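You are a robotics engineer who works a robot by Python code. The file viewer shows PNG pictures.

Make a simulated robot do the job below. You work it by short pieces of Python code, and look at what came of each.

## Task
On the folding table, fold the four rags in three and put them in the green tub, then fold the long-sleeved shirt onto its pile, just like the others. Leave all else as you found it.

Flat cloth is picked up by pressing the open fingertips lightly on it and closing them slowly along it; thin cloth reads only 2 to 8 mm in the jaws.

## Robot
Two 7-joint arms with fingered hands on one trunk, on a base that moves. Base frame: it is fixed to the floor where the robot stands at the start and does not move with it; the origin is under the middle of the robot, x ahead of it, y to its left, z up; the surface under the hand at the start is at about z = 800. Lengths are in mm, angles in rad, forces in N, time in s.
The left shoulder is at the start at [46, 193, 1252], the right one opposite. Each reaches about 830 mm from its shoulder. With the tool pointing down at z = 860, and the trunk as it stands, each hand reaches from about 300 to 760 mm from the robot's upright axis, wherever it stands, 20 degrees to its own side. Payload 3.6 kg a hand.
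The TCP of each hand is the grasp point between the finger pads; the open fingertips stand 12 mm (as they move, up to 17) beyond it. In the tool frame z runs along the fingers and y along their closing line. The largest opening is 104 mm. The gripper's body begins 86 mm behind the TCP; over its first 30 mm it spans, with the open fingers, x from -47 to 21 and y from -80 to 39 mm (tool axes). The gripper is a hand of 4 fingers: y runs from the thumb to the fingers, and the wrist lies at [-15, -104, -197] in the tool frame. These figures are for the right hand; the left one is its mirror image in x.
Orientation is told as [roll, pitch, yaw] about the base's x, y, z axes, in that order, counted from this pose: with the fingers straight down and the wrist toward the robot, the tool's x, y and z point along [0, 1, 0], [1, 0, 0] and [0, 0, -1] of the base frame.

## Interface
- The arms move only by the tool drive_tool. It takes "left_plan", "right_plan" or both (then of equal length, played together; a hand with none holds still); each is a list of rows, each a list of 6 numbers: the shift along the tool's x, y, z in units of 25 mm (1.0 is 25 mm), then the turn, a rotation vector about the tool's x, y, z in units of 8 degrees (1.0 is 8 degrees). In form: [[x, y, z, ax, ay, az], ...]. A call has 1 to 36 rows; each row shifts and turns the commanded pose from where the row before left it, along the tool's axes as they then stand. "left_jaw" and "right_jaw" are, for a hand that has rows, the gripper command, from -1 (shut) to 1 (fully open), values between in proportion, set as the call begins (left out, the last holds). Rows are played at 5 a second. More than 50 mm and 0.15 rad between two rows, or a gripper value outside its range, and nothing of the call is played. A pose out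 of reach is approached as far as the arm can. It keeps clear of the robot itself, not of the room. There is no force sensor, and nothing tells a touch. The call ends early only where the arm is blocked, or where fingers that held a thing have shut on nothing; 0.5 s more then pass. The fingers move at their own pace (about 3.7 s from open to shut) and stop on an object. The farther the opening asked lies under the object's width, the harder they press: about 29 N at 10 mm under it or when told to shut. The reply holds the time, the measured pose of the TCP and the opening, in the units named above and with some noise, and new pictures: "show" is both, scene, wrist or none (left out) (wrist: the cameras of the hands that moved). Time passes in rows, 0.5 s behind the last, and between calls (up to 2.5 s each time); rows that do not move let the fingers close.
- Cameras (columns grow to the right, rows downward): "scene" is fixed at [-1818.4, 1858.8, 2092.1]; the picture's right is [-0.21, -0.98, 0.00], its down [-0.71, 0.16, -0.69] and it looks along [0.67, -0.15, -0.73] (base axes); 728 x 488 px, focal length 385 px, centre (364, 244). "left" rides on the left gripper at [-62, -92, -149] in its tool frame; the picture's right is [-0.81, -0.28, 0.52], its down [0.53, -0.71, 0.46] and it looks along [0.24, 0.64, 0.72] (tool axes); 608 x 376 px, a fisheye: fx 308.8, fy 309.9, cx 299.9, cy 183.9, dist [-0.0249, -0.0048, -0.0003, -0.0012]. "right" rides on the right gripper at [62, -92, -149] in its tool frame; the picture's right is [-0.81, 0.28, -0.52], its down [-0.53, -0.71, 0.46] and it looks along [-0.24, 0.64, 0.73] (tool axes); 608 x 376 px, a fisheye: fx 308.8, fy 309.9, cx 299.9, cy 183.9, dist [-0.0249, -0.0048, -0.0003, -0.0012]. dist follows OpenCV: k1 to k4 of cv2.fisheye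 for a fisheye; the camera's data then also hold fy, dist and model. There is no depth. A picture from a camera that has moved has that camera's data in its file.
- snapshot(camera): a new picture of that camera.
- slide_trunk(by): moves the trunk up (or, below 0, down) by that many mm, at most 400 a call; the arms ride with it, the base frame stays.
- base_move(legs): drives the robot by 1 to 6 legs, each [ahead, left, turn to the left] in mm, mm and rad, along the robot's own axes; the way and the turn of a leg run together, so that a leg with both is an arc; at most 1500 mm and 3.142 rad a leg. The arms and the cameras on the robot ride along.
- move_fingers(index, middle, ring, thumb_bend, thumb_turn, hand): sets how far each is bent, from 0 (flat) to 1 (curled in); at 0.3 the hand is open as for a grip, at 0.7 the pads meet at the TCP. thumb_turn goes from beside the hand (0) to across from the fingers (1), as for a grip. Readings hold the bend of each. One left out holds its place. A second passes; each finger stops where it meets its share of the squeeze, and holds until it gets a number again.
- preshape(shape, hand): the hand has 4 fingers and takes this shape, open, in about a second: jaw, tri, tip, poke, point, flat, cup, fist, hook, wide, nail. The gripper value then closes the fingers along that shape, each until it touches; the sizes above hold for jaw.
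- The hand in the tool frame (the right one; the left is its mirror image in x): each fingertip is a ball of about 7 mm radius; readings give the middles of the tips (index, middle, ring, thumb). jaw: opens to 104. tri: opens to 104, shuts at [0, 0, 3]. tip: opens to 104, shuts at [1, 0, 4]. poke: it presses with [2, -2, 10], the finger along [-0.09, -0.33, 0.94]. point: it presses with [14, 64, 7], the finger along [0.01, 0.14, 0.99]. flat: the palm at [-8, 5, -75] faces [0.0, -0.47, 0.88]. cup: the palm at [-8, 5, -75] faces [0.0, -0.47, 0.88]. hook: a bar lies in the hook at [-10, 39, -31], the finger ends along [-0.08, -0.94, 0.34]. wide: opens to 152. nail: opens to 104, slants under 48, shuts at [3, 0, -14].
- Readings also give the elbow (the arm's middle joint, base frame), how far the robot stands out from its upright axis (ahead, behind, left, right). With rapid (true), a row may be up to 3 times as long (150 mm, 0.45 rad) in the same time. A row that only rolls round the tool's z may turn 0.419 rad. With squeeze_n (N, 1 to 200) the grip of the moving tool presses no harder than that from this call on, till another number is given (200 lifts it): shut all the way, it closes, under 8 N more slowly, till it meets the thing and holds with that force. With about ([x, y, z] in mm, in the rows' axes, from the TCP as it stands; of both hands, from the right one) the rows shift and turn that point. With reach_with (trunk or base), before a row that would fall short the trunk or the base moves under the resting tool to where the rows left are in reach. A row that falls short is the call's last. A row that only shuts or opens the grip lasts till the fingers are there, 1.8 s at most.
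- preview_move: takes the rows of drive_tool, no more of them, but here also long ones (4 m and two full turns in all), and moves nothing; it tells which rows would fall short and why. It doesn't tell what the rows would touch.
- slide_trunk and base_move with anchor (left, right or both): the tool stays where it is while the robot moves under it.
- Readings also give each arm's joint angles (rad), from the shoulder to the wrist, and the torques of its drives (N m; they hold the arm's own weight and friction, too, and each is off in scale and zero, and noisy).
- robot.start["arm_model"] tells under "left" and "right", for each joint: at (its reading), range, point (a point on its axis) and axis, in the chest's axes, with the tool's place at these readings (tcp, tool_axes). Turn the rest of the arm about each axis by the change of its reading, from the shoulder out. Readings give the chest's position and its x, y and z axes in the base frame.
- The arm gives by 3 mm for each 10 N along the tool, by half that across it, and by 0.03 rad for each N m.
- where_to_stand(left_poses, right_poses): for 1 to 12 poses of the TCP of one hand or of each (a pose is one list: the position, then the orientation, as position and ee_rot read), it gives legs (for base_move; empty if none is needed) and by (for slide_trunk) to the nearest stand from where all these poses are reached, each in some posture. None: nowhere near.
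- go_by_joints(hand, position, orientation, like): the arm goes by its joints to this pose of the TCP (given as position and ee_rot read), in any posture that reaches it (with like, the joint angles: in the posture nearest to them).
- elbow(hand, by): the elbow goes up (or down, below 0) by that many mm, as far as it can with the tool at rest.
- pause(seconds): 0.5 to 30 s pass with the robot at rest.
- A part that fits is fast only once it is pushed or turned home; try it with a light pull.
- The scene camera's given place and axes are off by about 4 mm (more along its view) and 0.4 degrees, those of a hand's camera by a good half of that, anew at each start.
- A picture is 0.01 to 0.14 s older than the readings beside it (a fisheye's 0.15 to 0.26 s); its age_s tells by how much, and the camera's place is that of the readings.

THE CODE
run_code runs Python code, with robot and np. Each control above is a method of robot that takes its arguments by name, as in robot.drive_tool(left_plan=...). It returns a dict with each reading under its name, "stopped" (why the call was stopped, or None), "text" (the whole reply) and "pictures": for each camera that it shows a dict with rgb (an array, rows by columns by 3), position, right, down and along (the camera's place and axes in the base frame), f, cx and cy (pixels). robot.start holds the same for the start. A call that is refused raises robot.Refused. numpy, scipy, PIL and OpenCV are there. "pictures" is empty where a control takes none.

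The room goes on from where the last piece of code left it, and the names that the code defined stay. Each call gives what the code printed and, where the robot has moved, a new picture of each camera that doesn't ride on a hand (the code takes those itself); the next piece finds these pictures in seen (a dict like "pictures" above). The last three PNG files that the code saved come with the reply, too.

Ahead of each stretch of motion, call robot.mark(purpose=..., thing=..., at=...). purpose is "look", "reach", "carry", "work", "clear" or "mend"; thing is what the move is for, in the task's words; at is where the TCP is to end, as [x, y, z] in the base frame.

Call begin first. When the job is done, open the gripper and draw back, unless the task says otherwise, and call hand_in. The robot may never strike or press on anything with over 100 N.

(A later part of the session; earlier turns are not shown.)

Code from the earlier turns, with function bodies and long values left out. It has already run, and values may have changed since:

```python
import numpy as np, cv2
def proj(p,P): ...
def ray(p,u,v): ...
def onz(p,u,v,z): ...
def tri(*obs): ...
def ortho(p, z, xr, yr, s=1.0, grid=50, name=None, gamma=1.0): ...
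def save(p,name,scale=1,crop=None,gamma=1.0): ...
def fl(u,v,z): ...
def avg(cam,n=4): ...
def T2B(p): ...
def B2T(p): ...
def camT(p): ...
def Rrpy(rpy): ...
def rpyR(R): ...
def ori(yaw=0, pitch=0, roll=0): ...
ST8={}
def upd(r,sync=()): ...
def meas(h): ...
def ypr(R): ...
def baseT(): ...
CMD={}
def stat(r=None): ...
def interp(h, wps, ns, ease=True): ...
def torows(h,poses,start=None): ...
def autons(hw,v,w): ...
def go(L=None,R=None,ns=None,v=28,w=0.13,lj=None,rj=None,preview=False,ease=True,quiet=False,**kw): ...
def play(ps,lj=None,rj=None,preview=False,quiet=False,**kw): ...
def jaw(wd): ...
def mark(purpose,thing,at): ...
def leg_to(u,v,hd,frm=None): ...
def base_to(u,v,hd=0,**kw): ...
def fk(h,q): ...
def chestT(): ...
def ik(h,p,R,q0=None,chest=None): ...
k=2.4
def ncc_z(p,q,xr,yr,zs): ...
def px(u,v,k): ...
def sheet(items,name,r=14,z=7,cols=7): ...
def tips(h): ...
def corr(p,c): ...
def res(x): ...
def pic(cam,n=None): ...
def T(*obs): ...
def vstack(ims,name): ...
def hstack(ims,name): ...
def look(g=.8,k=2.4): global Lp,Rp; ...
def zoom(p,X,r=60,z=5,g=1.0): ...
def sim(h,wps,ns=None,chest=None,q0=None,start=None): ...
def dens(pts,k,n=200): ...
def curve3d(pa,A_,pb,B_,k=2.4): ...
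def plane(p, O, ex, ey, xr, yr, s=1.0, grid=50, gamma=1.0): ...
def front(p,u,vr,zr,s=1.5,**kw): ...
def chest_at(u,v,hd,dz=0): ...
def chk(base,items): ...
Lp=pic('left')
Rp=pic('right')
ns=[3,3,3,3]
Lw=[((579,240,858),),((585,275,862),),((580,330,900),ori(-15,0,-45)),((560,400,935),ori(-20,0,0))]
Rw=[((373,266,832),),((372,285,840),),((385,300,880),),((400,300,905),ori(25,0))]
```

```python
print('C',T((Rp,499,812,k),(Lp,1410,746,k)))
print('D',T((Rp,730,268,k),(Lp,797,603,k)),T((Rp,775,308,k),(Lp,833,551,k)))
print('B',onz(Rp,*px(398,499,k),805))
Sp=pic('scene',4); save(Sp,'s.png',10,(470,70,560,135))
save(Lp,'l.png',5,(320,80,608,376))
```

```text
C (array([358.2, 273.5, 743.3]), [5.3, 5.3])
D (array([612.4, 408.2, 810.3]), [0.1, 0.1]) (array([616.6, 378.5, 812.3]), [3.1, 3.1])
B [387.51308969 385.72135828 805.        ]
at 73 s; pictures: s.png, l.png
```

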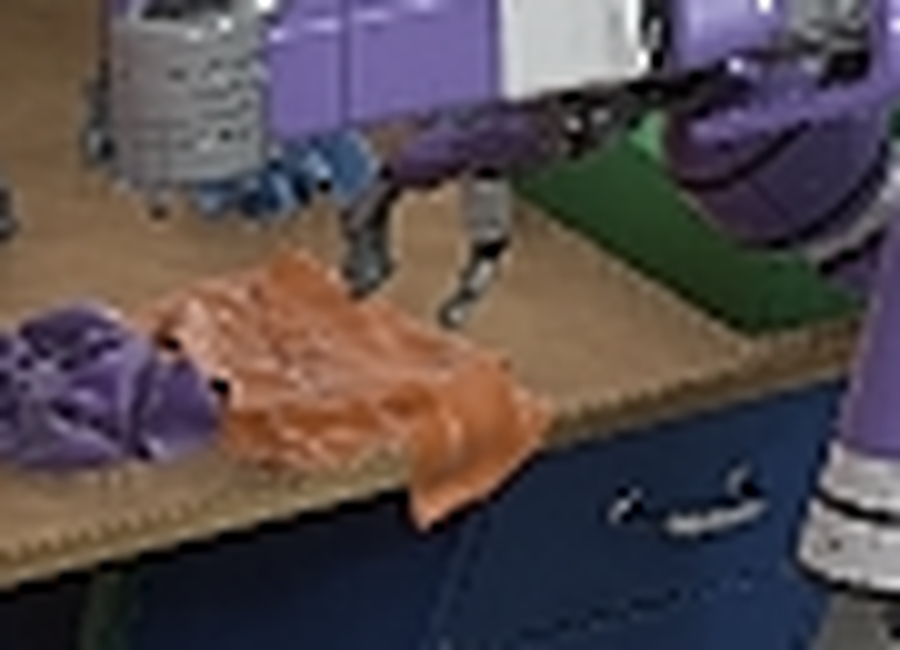

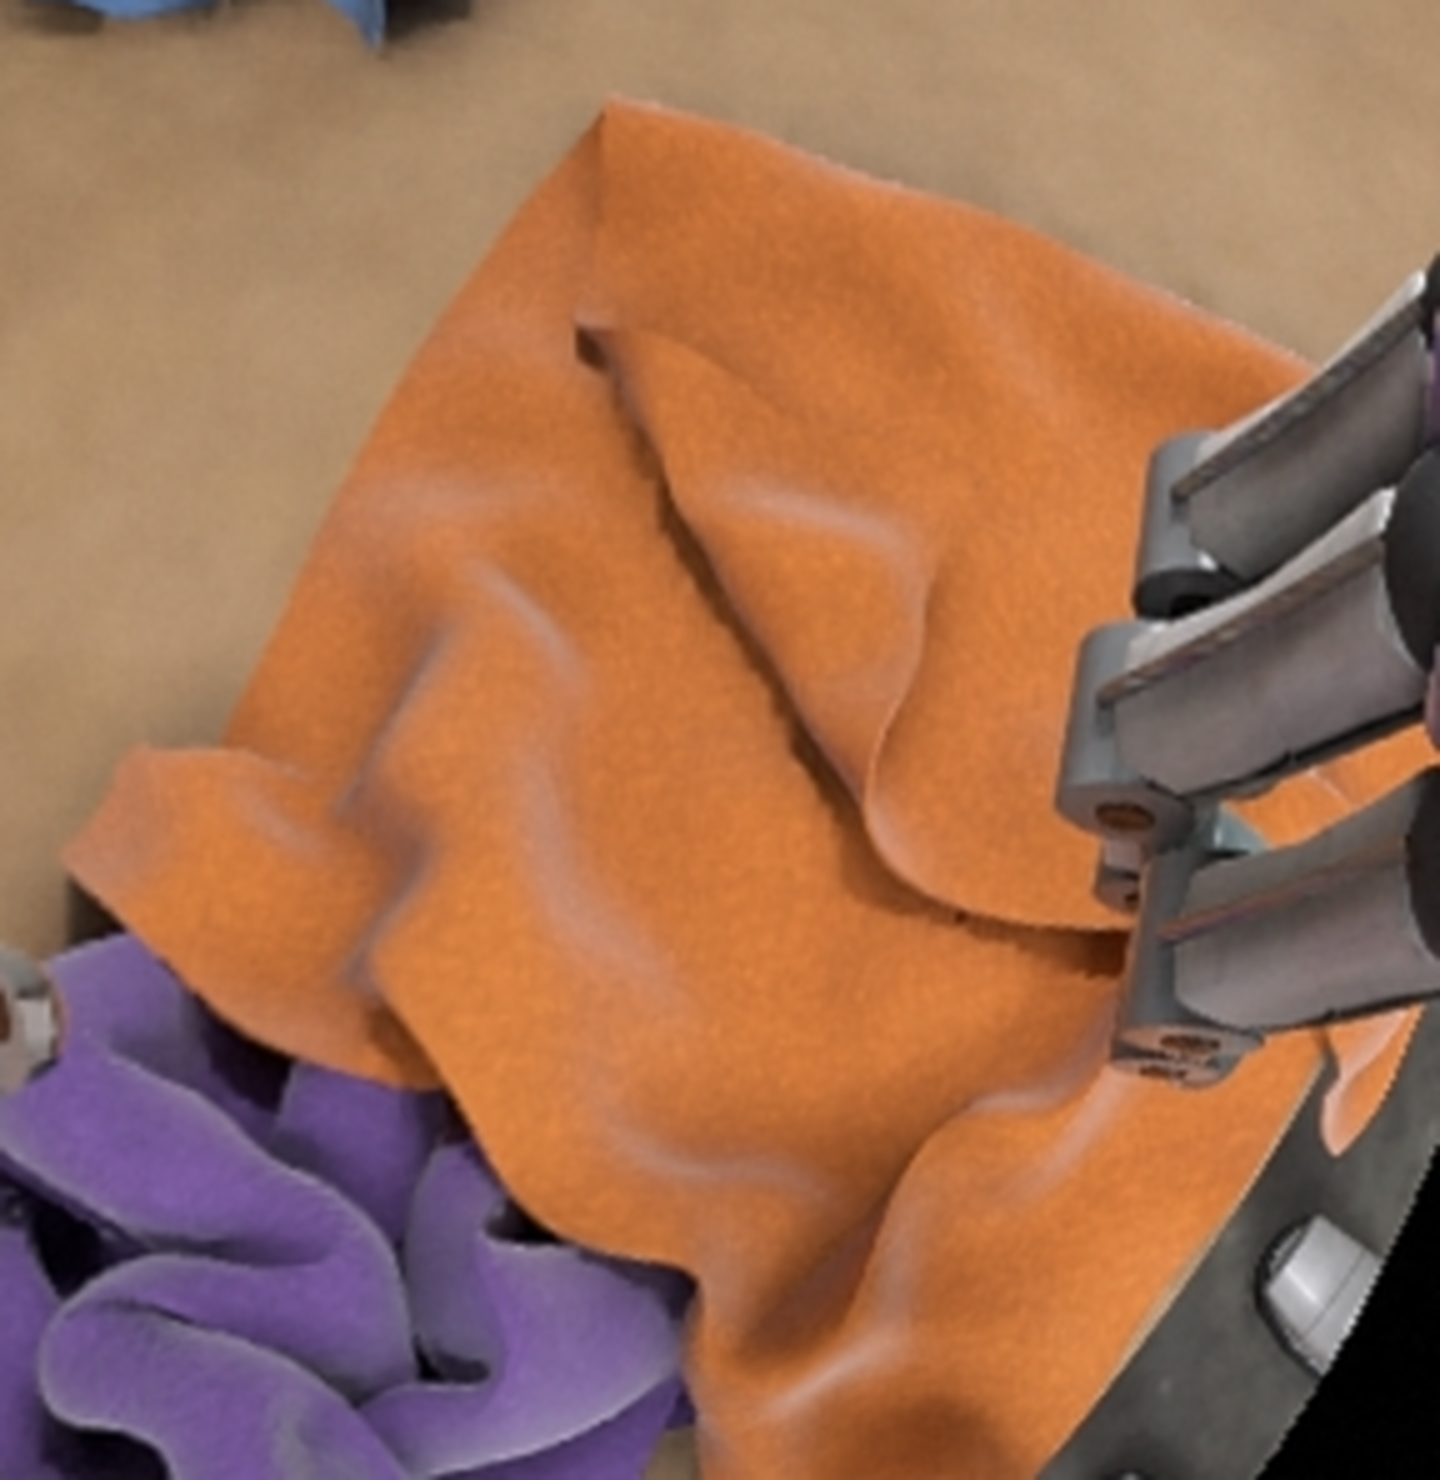

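```python
def tcp_for(X,R,off): return np.array(X,float)-R@np.array(off,float)
RB=ori(-30,50); pB=tcp_for((406,373,808.0),RB,(0,29,4)); print(pB)
Lw=[((450,420,900),ori(-25,25)),(pB+[-8,3,22],RB)]
Rw=[((420,240,910),ori(25,0)),((430,205,910),ori(25,0))]
sim('left',Lw+[(pB+[-28,0,0],RB)]); go(Lw,Rw,ns=[6,6],preview=True)
mark('mend','orange rag',pB)
r=go(Lw,Rw,ns=[6,6],lj=jaw(44),rj=jaw(56),squeeze_n=15)
look()
```

```text
[387.20290263 383.85250923 788.35586159]
left maxerr 0.0 q [ 0.29  1.05 -1.26  1.71 -2.02 -0.97  2.67] elbow [  99.  652. 1073.] v range 652.0 698.0 zmin 1073.0 wrist [225. 479. 832.]
12 rows: every row is in reach
left fingertips at the last pose, as now bent (base frame): [[316.0, 441.0, 831.0], [322.0, 457.0, 831.0], [324.0, 473.0, 835.0], [280.0, 460.0, 785.0]]
right fingertips at the last pose, as now bent (base frame): [[402.0, 308.0, 906.0], [412.0, 294.0, 906.0], [423.0, 281.0, 910.0], [357.0, 267.0, 907.0]]
left [379.9 387.2 811.1] ypr [-30.6  50.1   0.5] err [0.7 0.4 0.7] w 43.7 elbow [  93.  660. 1082.] q [ 0.23  1.09 -1.11  1.79 -2.03 -0.86  2.68]
right [430.4 205.  909.5] ypr [25.1  0.1  0.2] err [ 0.4  0.  -0.5] w 54.0 elbow [209. -69. 966.] q [ 0.62  0.33 -0.8   2.26  0.16 -1.61  0.52]
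t 75.7 base [5.54590e+01 2.05826e+02 9.00000e-03] chest [  84.  203. 1258.]
at 76 s; pictures: scene, l.png, r.png
```

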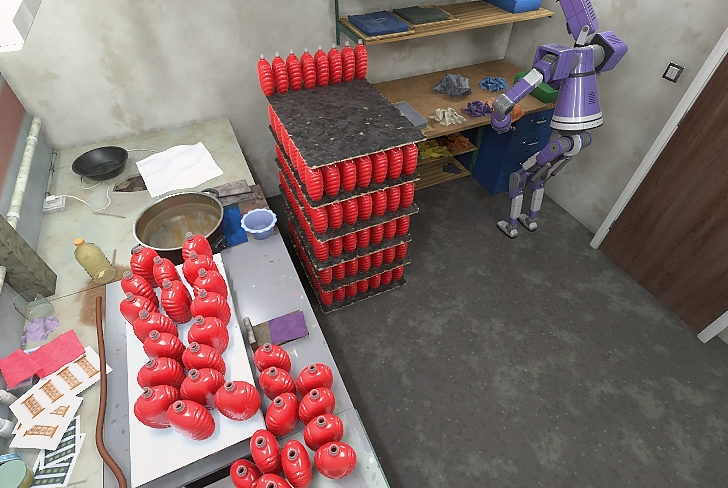

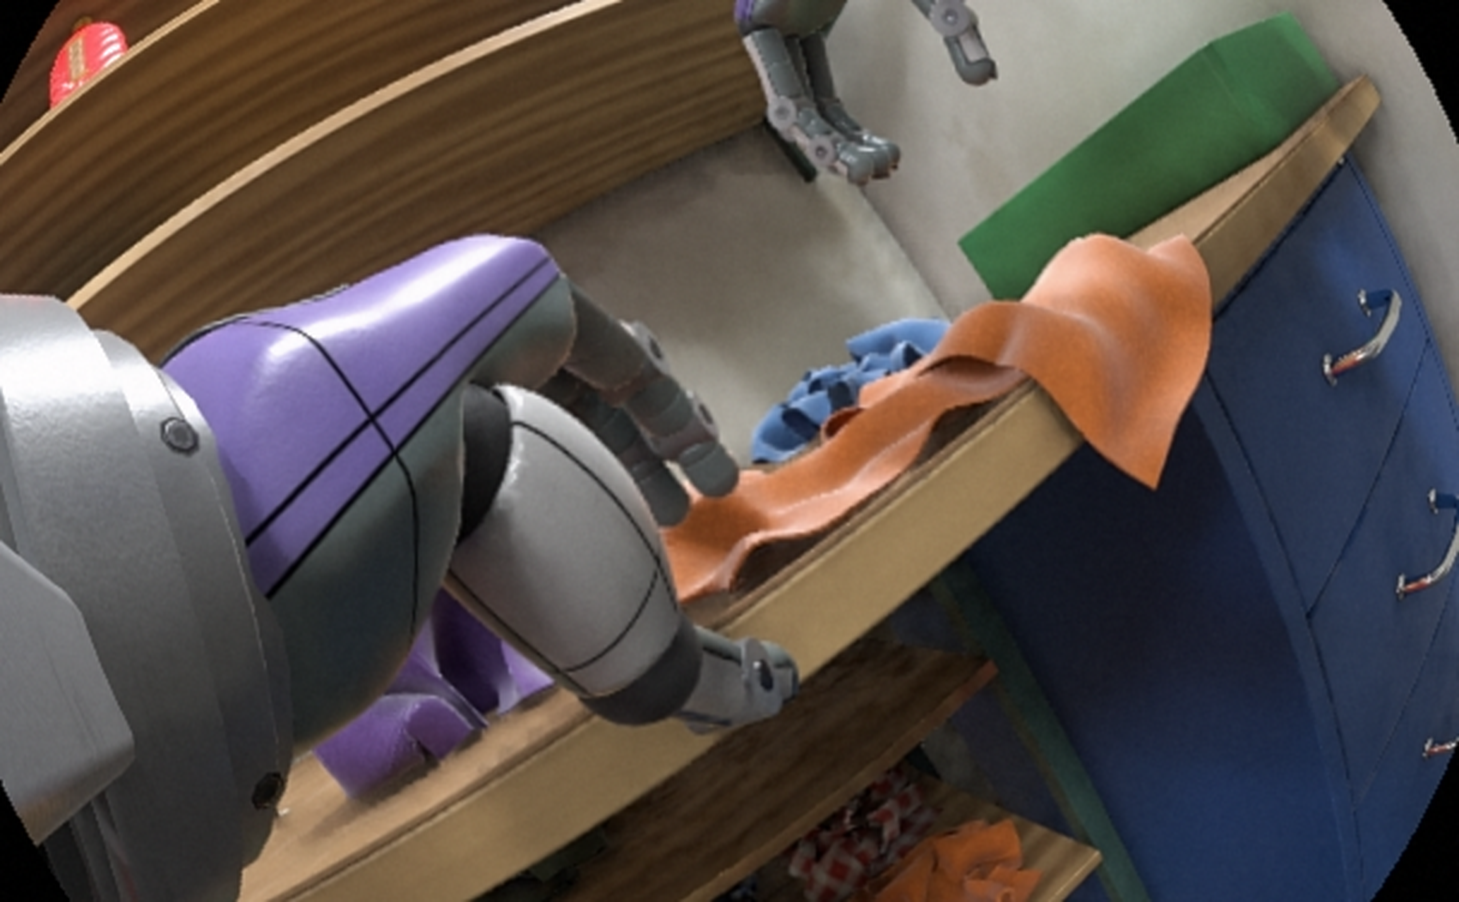

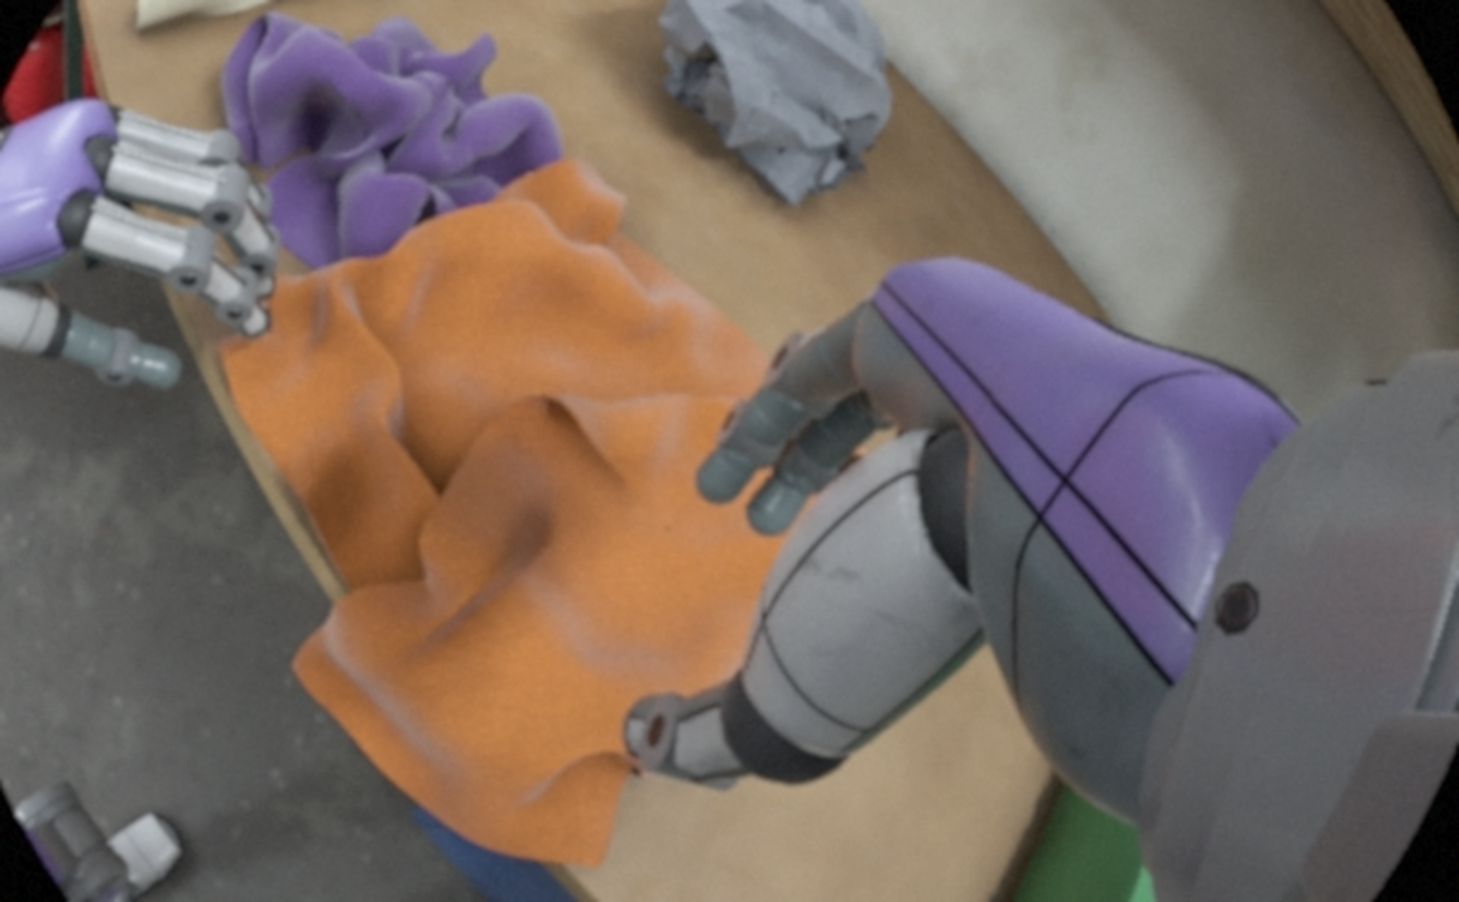

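```python
pB=tcp_for((403,373,807.0),RB,(0,29,4))
mark('mend','orange rag',pB+[-26,0,0])
r=go([(pB,),(pB,),(pB+[-25,0,0],)],ns=[3,1,4])
print(tips('left').round(1))
Lp=pic('left');Rp=pic('right'); X=(378,375,800)
hstack([zoom(Lp,X,r=80,z=4.5),zoom(Rp,X,r=50,z=7.2)],'l.png')
```

```text
left [359.7 383.9 788.3] ypr [-30.6  50.    0.6] err [0.5 0.1 0.9] w 44.8 elbow [  87.  651. 1069.] q [ 0.21  1.04 -1.14  1.72 -2.08 -0.92  2.69]
right [430.3 205.1 909.4] ypr [25.1  0.1  0.2] err [ 0.3  0.1 -0.6] w 54.0 elbow [209. -69. 966.] q [ 0.62  0.33 -0.8   2.26  0.16 -1.61  0.52]
t 77.6 base [5.54590e+01 2.05826e+02 9.00000e-03] chest [  84.  203. 1257.]
[[374.5 367.7 808.7]
 [384.4 381.5 809.1]
 [390.2 396.9 811.5]
 [344.8 392.8 763.8]]
at 78 s; pictures: scene, l.png
```

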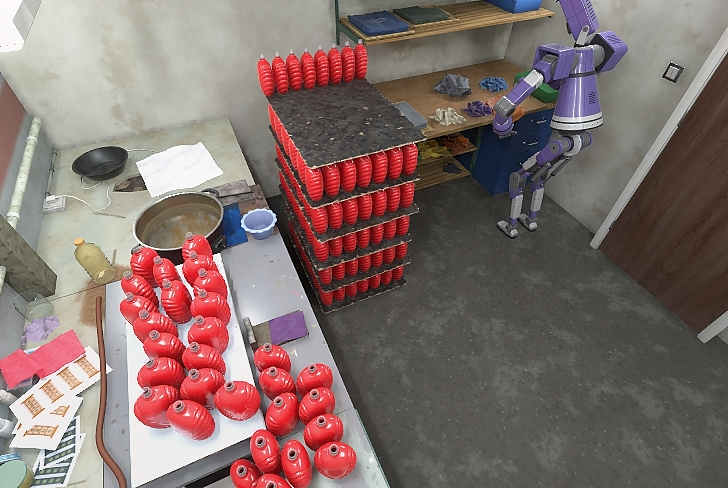

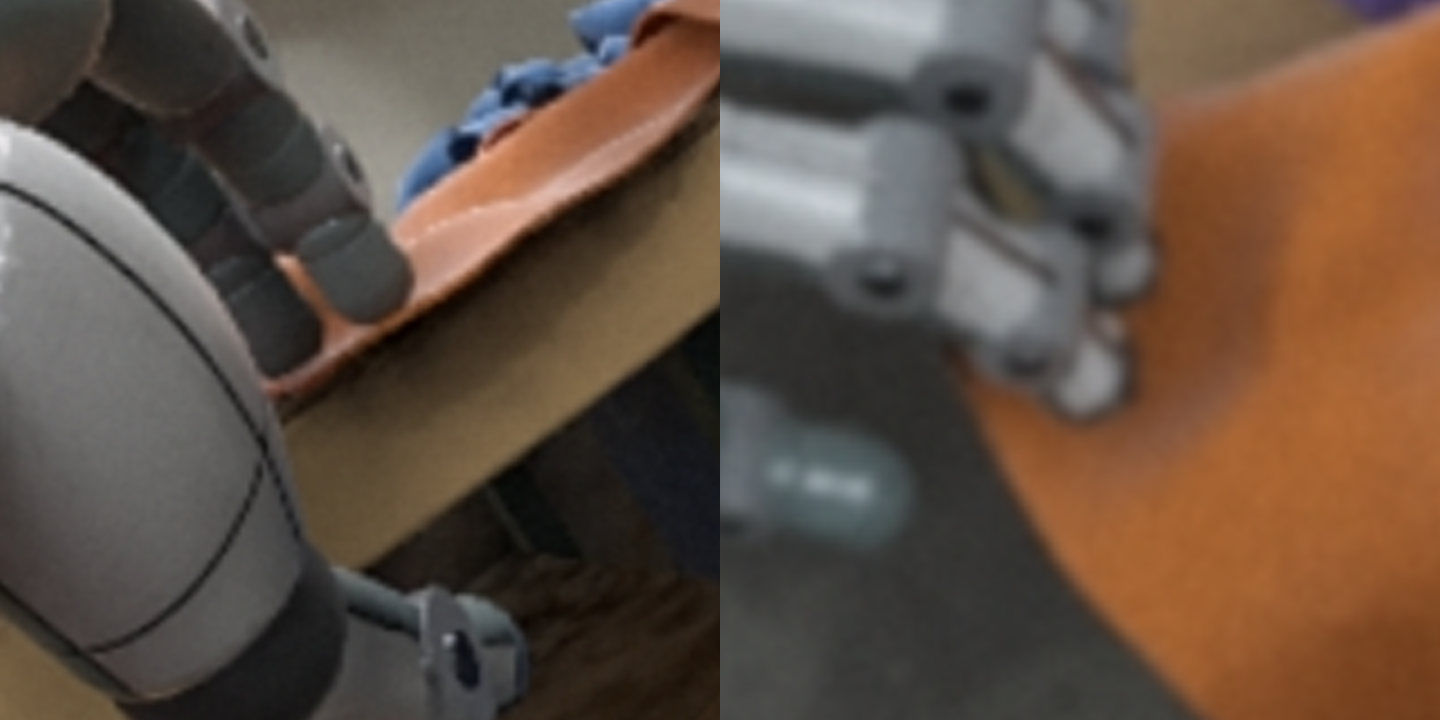

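```python
p0=CMD['left'][0]; p1=p0+RB@[0,22,0]+[-3,0,1]
r=go([(p1,),(p1,)],ns=[8,2],lj=-1,ease=False,squeeze_n=15)
print(tips('left').round(1),ST8['left_fingertips'])
Lp=pic('left');Rp=pic('right')
hstack([zoom(Lp,X,r=80,z=4.5),zoom(Rp,X,r=50,z=7.2)],'l.png')
```

```text
left [369.4 376.6 807.7] ypr [-30.9  50.2   0.9] err [ 0.9 -0.2  2.5] w 0.0 elbow [  89.  655. 1076.] q [ 0.21  1.06 -1.12  1.8  -2.03 -0.87  2.64]
right [430.1 204.8 909.4] ypr [25.1  0.1  0.2] err [ 0.1 -0.2 -0.6] w 54.0 elbow [209. -69. 966.] q [ 0.62  0.33 -0.8   2.26  0.16 -1.61  0.52]
t 80.2 base [5.55370e+01 2.05709e+02 9.00000e-03] chest [  84.  202. 1258.]
[[373.  371.2 808.3]
 [382.8 381.7 808.6]
 [383.7 401.  808.2]
 [369.1 379.2 798.7]] [[-2.8, 4.2, 4.1], [11.2, 6.4, 6.4], [28.3, 0.3, 0.0], [2.0, -7.9, 4.6]]
at 80 s; pictures: scene, l.png
```

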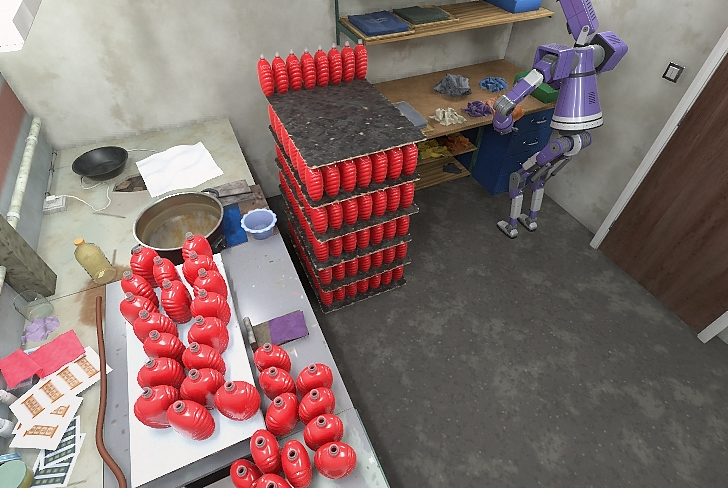

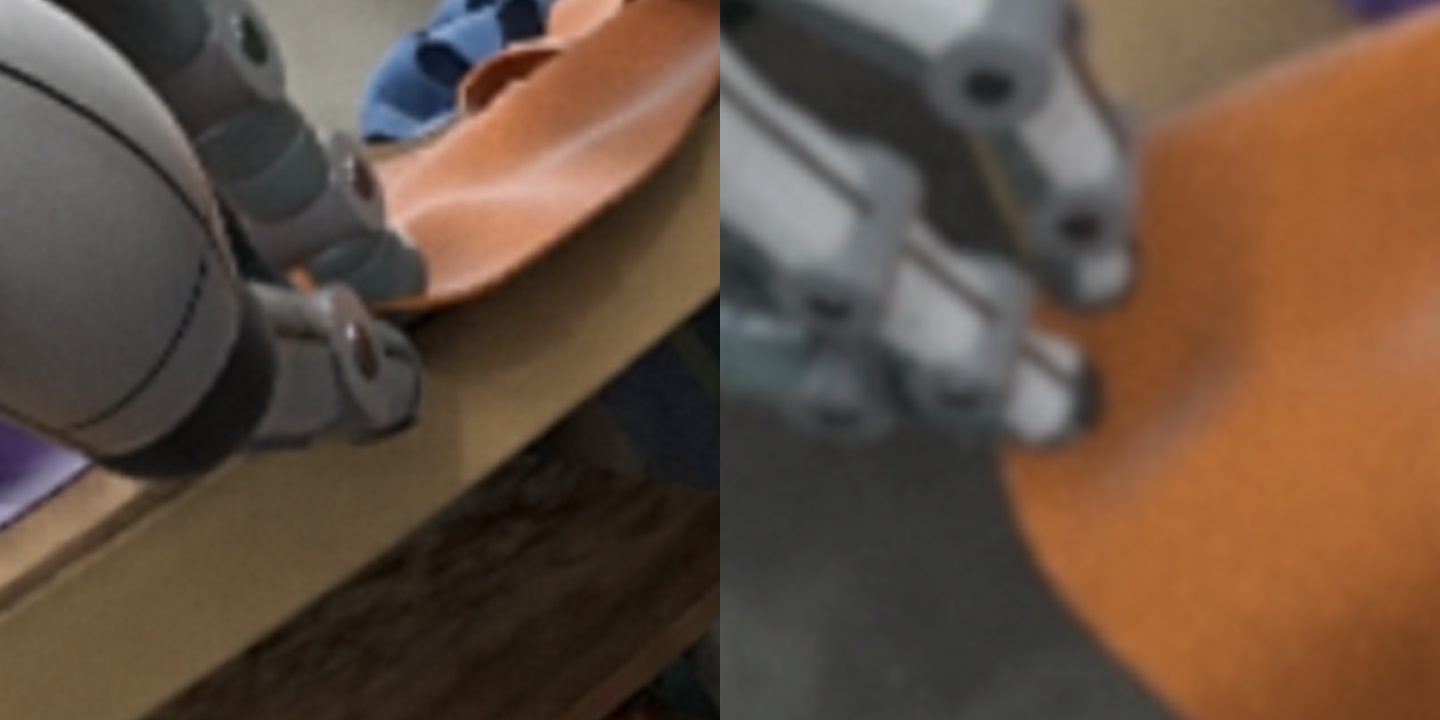

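```python
for tgt in (((540,300,1190),ori(-130,10)),((540,300,1190),ori(-130,35)),((520,280,1180),ori(-120,25)),((500,300,1180),ori(-150,30))):
    Lw=[((385,372,850),ori(-32,45)),((450,350,980),ori(-65,20)),tgt]
    q=sim('left',Lw); go(Lw,preview=True)
```

```text
left maxerr 0.0 q [ 1.85  0.41 -0.97  1.03 -1.03  2.01  1.8 ] elbow [ 396.  500. 1250.] v range 500.0 697.0 zmin 1091.0 wrist [ 614.  365. 1329.]
17 rows: every row is in reach
left fingertips at the last pose, as now bent (base frame): [[468.0, 396.0, 1186.0], [479.0, 387.0, 1185.0], [496.0, 385.0, 1190.0], [477.0, 405.0, 1184.0]]
left maxerr 0.0 q [ 1.89  0.41 -1.31  0.72 -0.48  2.01  1.6 ] elbow [ 397.  496. 1253.] v range 496.0 697.0 zmin 1091.0 wrist [ 646.  402. 1275.]
17 rows: every row is in reach
left fingertips at the last pose, as now bent (base frame): [[468.0, 396.0, 1189.0], [478.0, 386.0, 1189.0], [496.0, 385.0, 1190.0], [476.0, 402.0, 1182.0]]
left maxerr 0.0 q [ 1.63  0.49 -0.78  1.22 -0.94  1.82  1.99] elbow [ 379.  526. 1192.] v range 526.0 697.0 zmin 1091.0 wrist [ 598.  385. 1289.]
16 rows: left hand would fall short: row 7, 8, 9, 10, 11, 12, 13, 14, 15, 16 (row 7: joint 3, 7 at its end (1 is at the shoulder); short by 8.0 mm and 0.035 rad; another posture of the arm reaches the last pose; with reach_with the robot looks for a place from which the rows are in reach)
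left fingertips at the last pose, as now bent (base frame): [[453.0, 371.0, 1178.0], [465.0, 364.0, 1177.0], [482.0, 366.0, 1180.0], [460.0, 381.0, 1173.0]]
left maxerr 13.7 q [ 2.26  0.34 -2.21  0.94 -0.    2.01  1.11] elbow [ 389.  480. 1339.] v range 480.0 697.0 zmin 1091.0 wrist [ 618.  358. 1279.]
20 rows: left hand would fall short: row 7, 8, 9, 10, 11, 12, 13, 14, 15, 16, 17, 18, 19, 20 (row 7: joint 7 at its end (1 is at the shoulder); short by 21.0 mm and 0.105 rad; no clear posture reaches the last pose from here; it does with the base 100.0 mm ahead and 0.0 to the left; it does with the tool turned by [0.175, -0.192, 0.0] rad about the base axes; with reach_with the robot looks for a place from which the rows are in reach)
left fingertips at the last pose, as now bent (base frame): [[427.0, 389.0, 1178.0], [434.0, 377.0, 1178.0], [451.0, 370.0, 1180.0], [438.0, 393.0, 1172.0]]
at 80 s; pictures: scene
```

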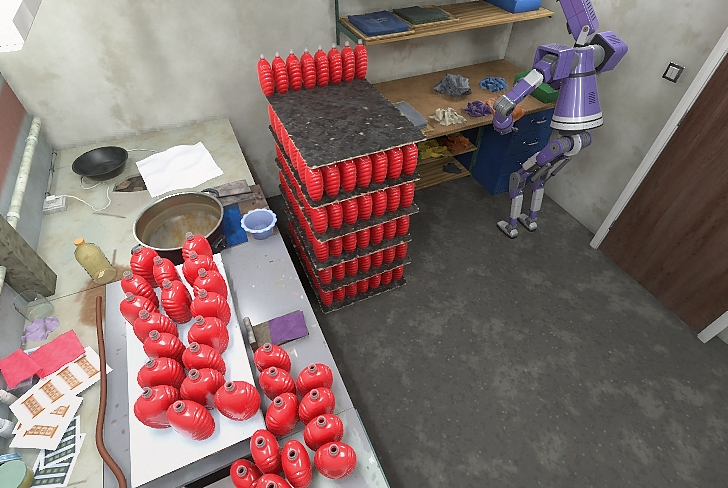

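```python
def simv(h,wps,ns=None):
    ns=ns or autons({h:wps},28,.13); q=None
    for i,(p,R) in enumerate(interp(h,wps,ns)):
        q,e,pts=ik(h,p,R,q)
        if i%2==0 or e>1: print(i,p.round(),ypr(R),round(e,1),q.round(2),pts[3].round())
Lw=[((390,374,850),ori(-30,35)),((460,370,930),ori(-30,0)),((520,330,1080),ori(-85,5)),((540,300,1190),ori(-125,10))]
simv('left',Lw); go(Lw,preview=True);
```

```text
0 [372. 376. 813.] [-30.  45.   0.] 0.0 [ 0.2   1.12 -1.09  1.9  -1.89 -0.76  2.54] [  90.  664. 1090.]
2 [390. 374. 850.] [-30.  35.   0.] 0.0 [ 0.27  1.24 -1.03  2.15 -1.37 -0.56  2.14] [ 104.  683. 1126.]
4 [416. 373. 881.] [-30.  21.   0.] 0.0 [ 0.69  1.32 -1.22  2.32 -0.37 -0.54  1.4 ] [ 143.  691. 1157.]
6 [448. 371. 913.] [-30.   7.   0.] 0.0 [ 1.11  1.25 -1.31  2.32  0.49 -0.77  0.84] [ 191.  683. 1166.]
8 [470. 368. 948.] [-36.9   0.6  -0.3] 0.0 [ 1.31  1.18 -1.29  2.23  0.94 -0.89  0.5 ] [ 222.  675. 1177.]
10 [488. 359. 985.] [-50.6   1.9  -0.6] 0.0 [ 1.42  1.15 -1.25  2.13  1.31 -0.88  0.07] [ 236.  670. 1188.]
12 [ 503.  348. 1023.] [-64.3   3.1  -0.6] 0.0 [ 1.5   1.08 -1.19  2.    1.61 -0.99 -0.31] [ 260.  659. 1192.]
14 [ 515.  335. 1061.] [-78.1   4.4  -0.3] 0.0 [ 1.57  0.97 -1.13  1.84  1.82 -1.16 -0.6 ] [ 289.  639. 1196.]
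16 [ 525.  324. 1101.] [-91.6   5.8  -0.2] 0.0 [ 1.65  0.84 -1.08  1.66  1.97 -1.36 -0.83] [ 321.  613. 1206.]
18 [ 533.  311. 1149.] [-104.9    7.5   -0.4] 0.0 [ 1.75  0.69 -1.06  1.44  2.09 -1.59 -1.01] [ 355.  576. 1226.]
20 [ 539.  302. 1184.] [-118.3    9.2   -0.2] 0.0 [ 1.85  0.54 -1.05  1.2   2.16 -1.81 -1.19] [ 381.  535. 1248.]
22 rows: every row is in reach
left fingertips at the last pose, as now bent (base frame): [[468.0, 396.0, 1186.0], [480.0, 387.0, 1185.0], [497.0, 387.0, 1190.0], [476.0, 405.0, 1184.0]]
at 80 s; pictures: scene
```

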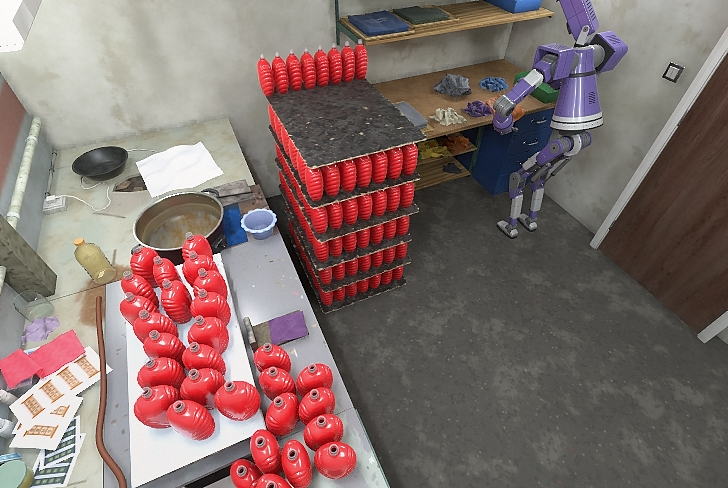

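```python
Lw=[((390,374,850),ori(-30,35)),((460,370,930),ori(-30,0)),((520,330,1080),ori(-85,5)),((540,300,1190),ori(-125,10))]
Rw=[((445,150,925),ori(25,3)),((470,110,920),ori(30,10)),((480,110,910),ori(35,15,10)),((485,115,900),ori(35,15,20))]
ns=autons({'left':Lw,'right':Rw},28,.13); sim('right',Rw,ns)
mark('work','orange rag',(540,300,1190))
r=go(Lw,Rw,ns=ns)
look(); Sp=pic('scene',4); save(Sp,'s.png',7,(430,20,600,130))
```

```text
right maxerr 0.0 q [ 0.51  0.77 -0.48  2.01  1.1  -0.8   0.01] elbow [ 171. -197. 1025.] v range -197.0 -80.0 zmin 969.0 wrist [ 437.    0. 1016.]
left [ 540.1  299.3 1190.2] ypr [-125.2   10.     0. ] err [ 0.1 -0.7  0.2] w 0.0 elbow [ 388.  519. 1260.] q [ 1.89  0.48 -1.09  1.09  2.2  -1.88 -1.31]
right [485.4 114.8 899.8] ypr [35.  15.1 19.8] err [ 0.4 -0.2 -0.2] w 54.0 elbow [ 171. -197. 1028.] q [ 0.51  0.78 -0.49  2.01  1.1  -0.79  0.01]
t 85.1 base [5.54590e+01 2.05826e+02 9.00000e-03] chest [  83.  203. 1259.]
at 86 s; pictures: scene, l.png, r.png, s.png
```

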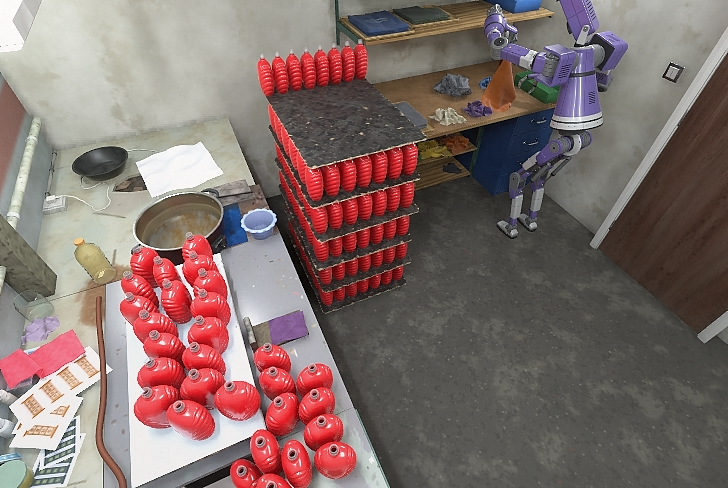

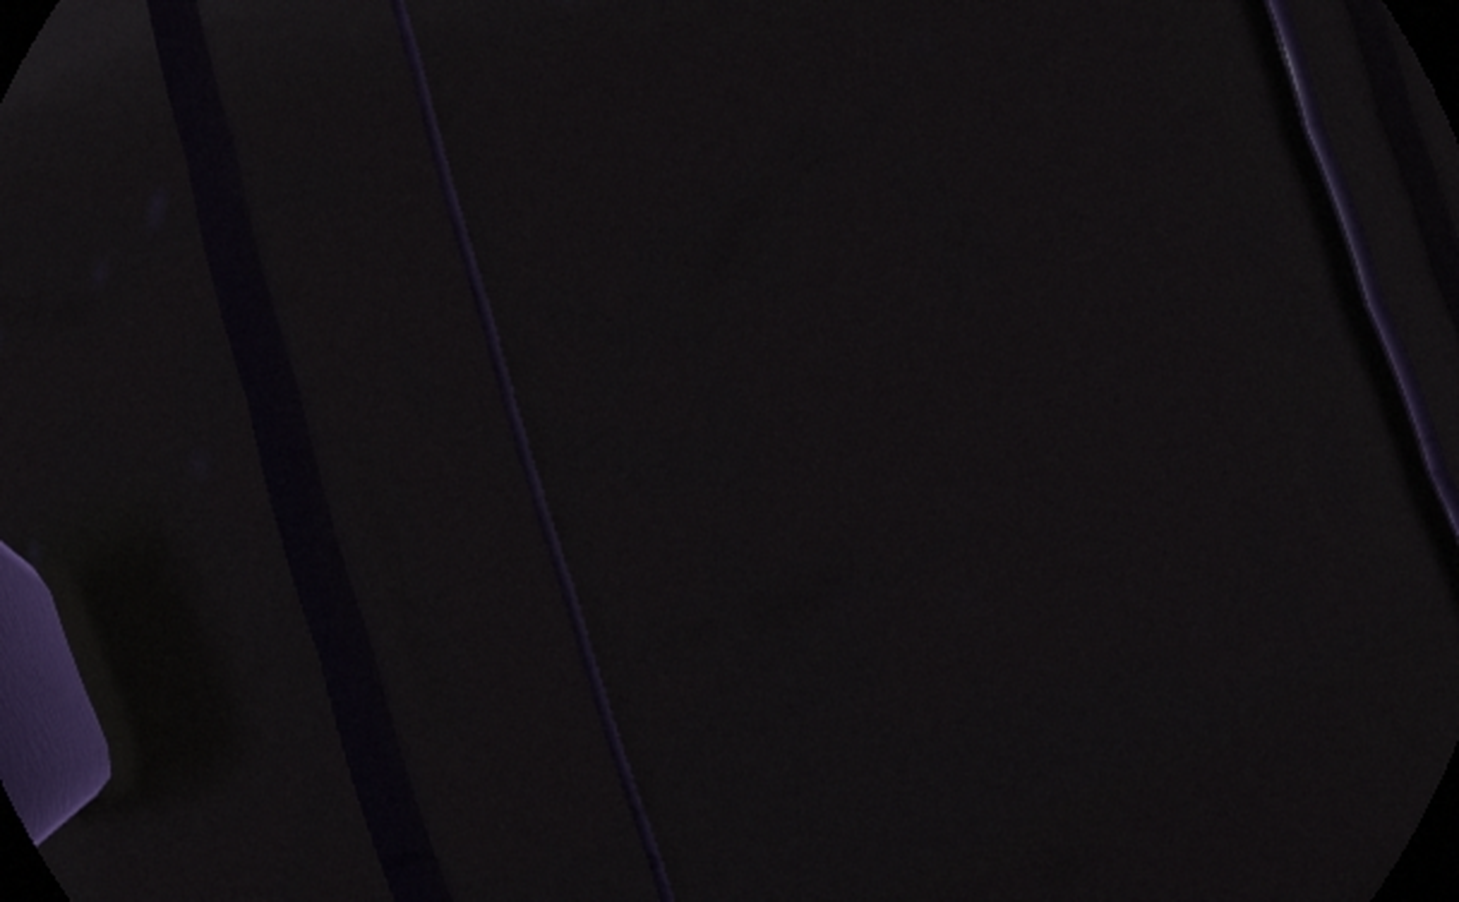

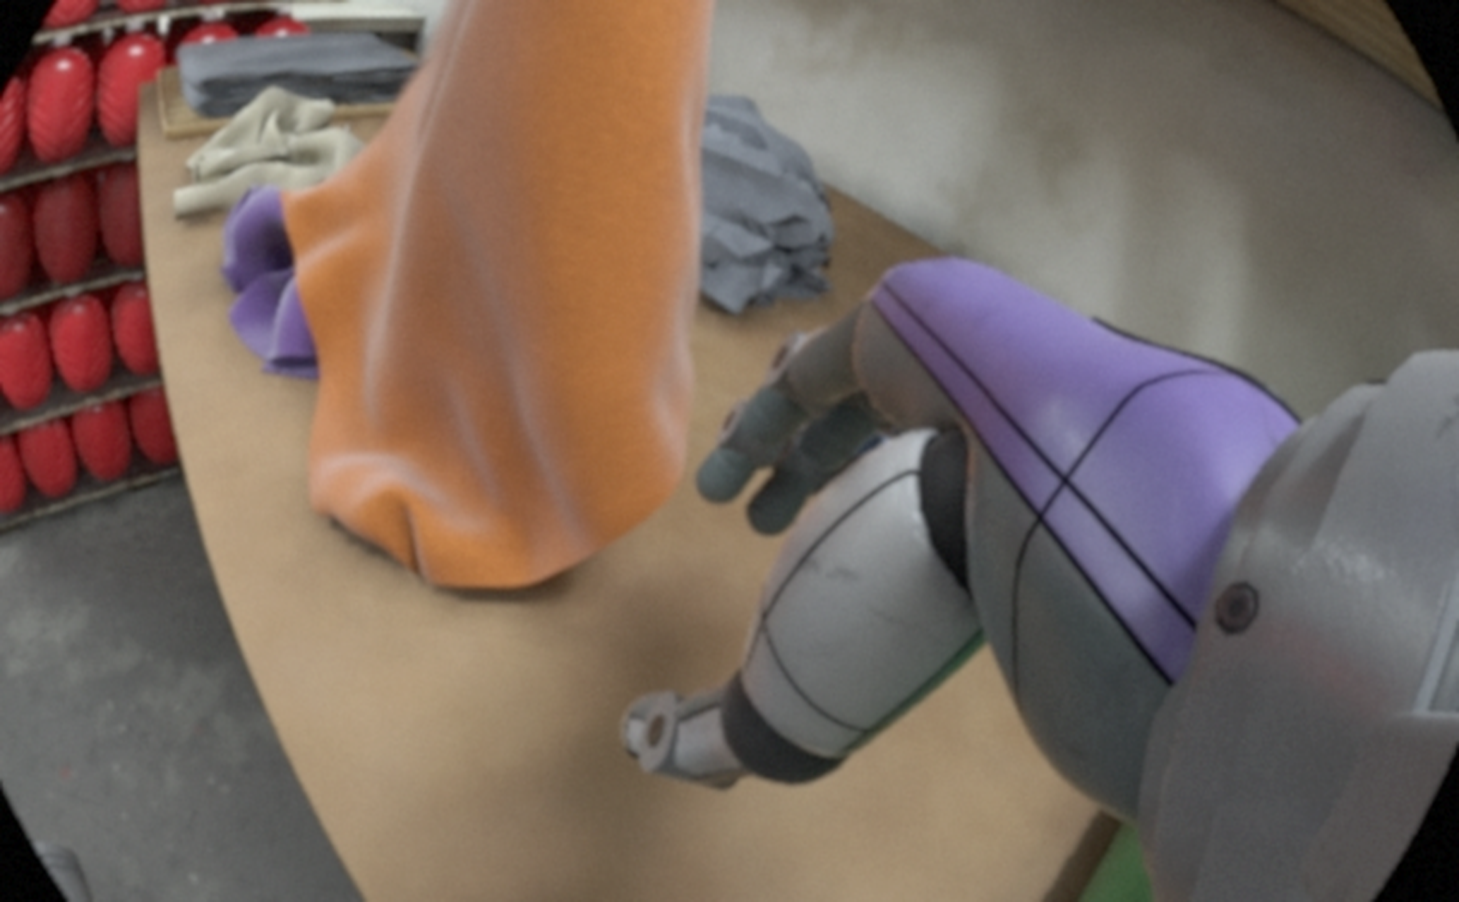

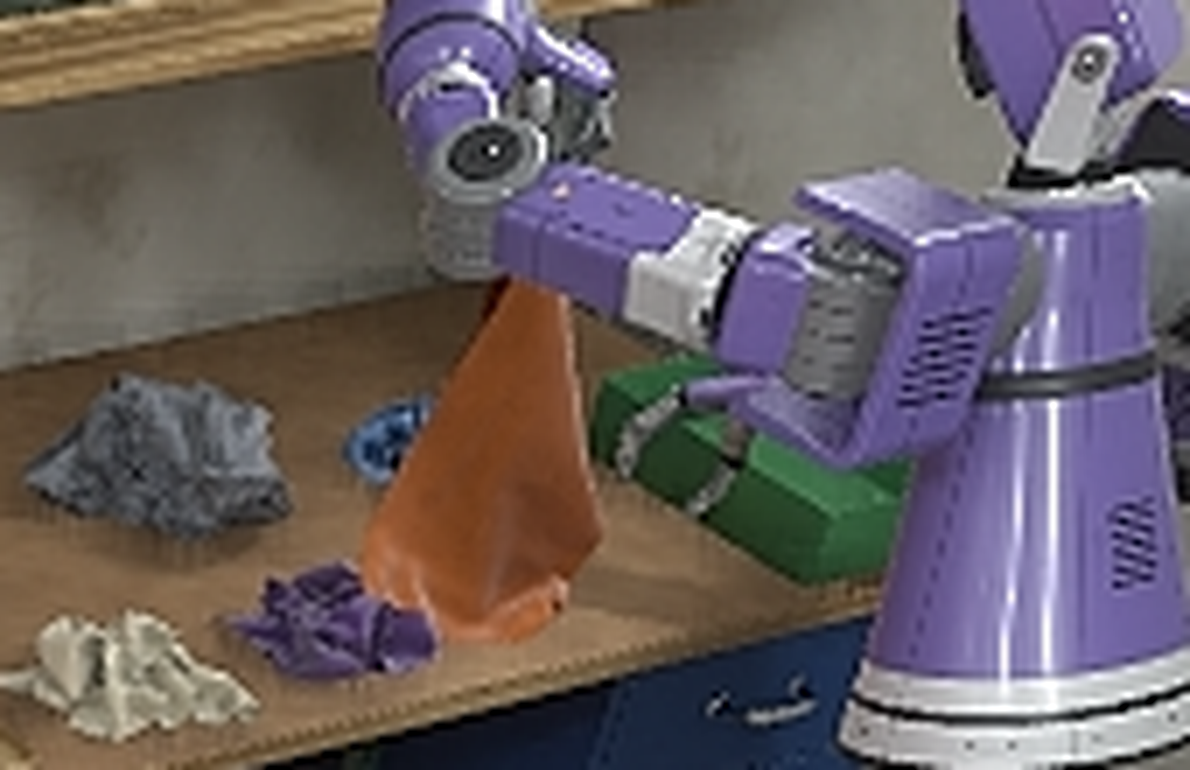

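```python
Lw=[((560,280,1215),ori(-60,15)),((590,250,1235),ori(15,25))]
simv('left',Lw)
mark('mend','orange rag',(590,250,1235))
r=go(Lw,[((465,100,905),ori(30,20,10)),((445,90,910),ori(25,25,10))])
look(); Sp=pic('scene',4); save(Sp,'s.png',7,(430,20,600,130))
```

```text
0 [ 540.  300. 1191.] [-117.8   10.5    0.3] 0.0 [ 1.87  0.54 -1.08  1.19  2.2  -1.78 -1.2 ] [ 380.  538. 1255.]
2 [ 544.  296. 1195.] [-103.5   11.6    0.7] 0.0 [ 1.84  0.65 -1.07  1.36  2.16 -1.57 -0.98] [ 362.  567. 1249.]
4 [ 549.  291. 1202.] [-89.1  12.8   0.7] 0.0 [ 1.83  0.74 -1.07  1.52  2.08 -1.37 -0.74] [ 346.  590. 1248.]
6 [ 555.  285. 1209.] [-74.6  13.9   0.5] 0.0 [ 1.85  0.82 -1.09  1.67  1.95 -1.2  -0.45] [ 332.  607. 1253.]
8 [ 560.  280. 1215.] [-60.  15.   0.] 0.0 [ 1.89  0.86 -1.14  1.81  1.75 -1.08 -0.1 ] [ 322.  617. 1261.]
10 [ 566.  274. 1220.] [-46.7  16.7   1. ] 0.0 [ 1.93  0.87 -1.18  1.94  1.47 -1.05  0.3 ] [ 319.  619. 1269.]
12 [ 573.  267. 1225.] [-33.3  18.5   1.7] 0.0 [ 1.96  0.83 -1.21  2.03  1.18 -1.15  0.68] [ 329.  609. 1276.]
14 [ 580.  260. 1229.] [-19.7  20.5   1.8] 0.0 [ 2.    0.74 -1.24  2.08  0.97 -1.34  1.  ] [ 346.  587. 1285.]
16 [ 586.  254. 1233.] [-6.  22.4  1.4] 0.0 [ 2.04  0.62 -1.29  2.07  0.82 -1.57  1.24] [ 366.  556. 1296.]
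18 [ 590.  250. 1235.] [ 8.  24.2  0.6] 0.0 [ 2.07  0.49 -1.34  2.02  0.74 -1.79  1.44] [ 383.  519. 1306.]
left [ 590.8  248.9 1234.9] ypr [14.8 25.1  0. ] err [ 0.8 -1.1 -0.1] w 0.0 elbow [ 385.  502. 1328.] q [ 2.15  0.43 -1.45  1.98  0.77 -1.85  1.59]
right [445.4  89.7 909.6] ypr [25.  24.8 10. ] err [ 0.4 -0.3 -0.4] w 54.0 elbow [  70. -192. 1015.] q [ 0.06  0.73 -0.27  2.31  0.5  -0.65  0.28]
t 90.8 base [5.55370e+01 2.05709e+02 9.00000e-03] chest [  84.  203. 1259.]
at 92 s; pictures: scene, l.png, r.png, s.png
```

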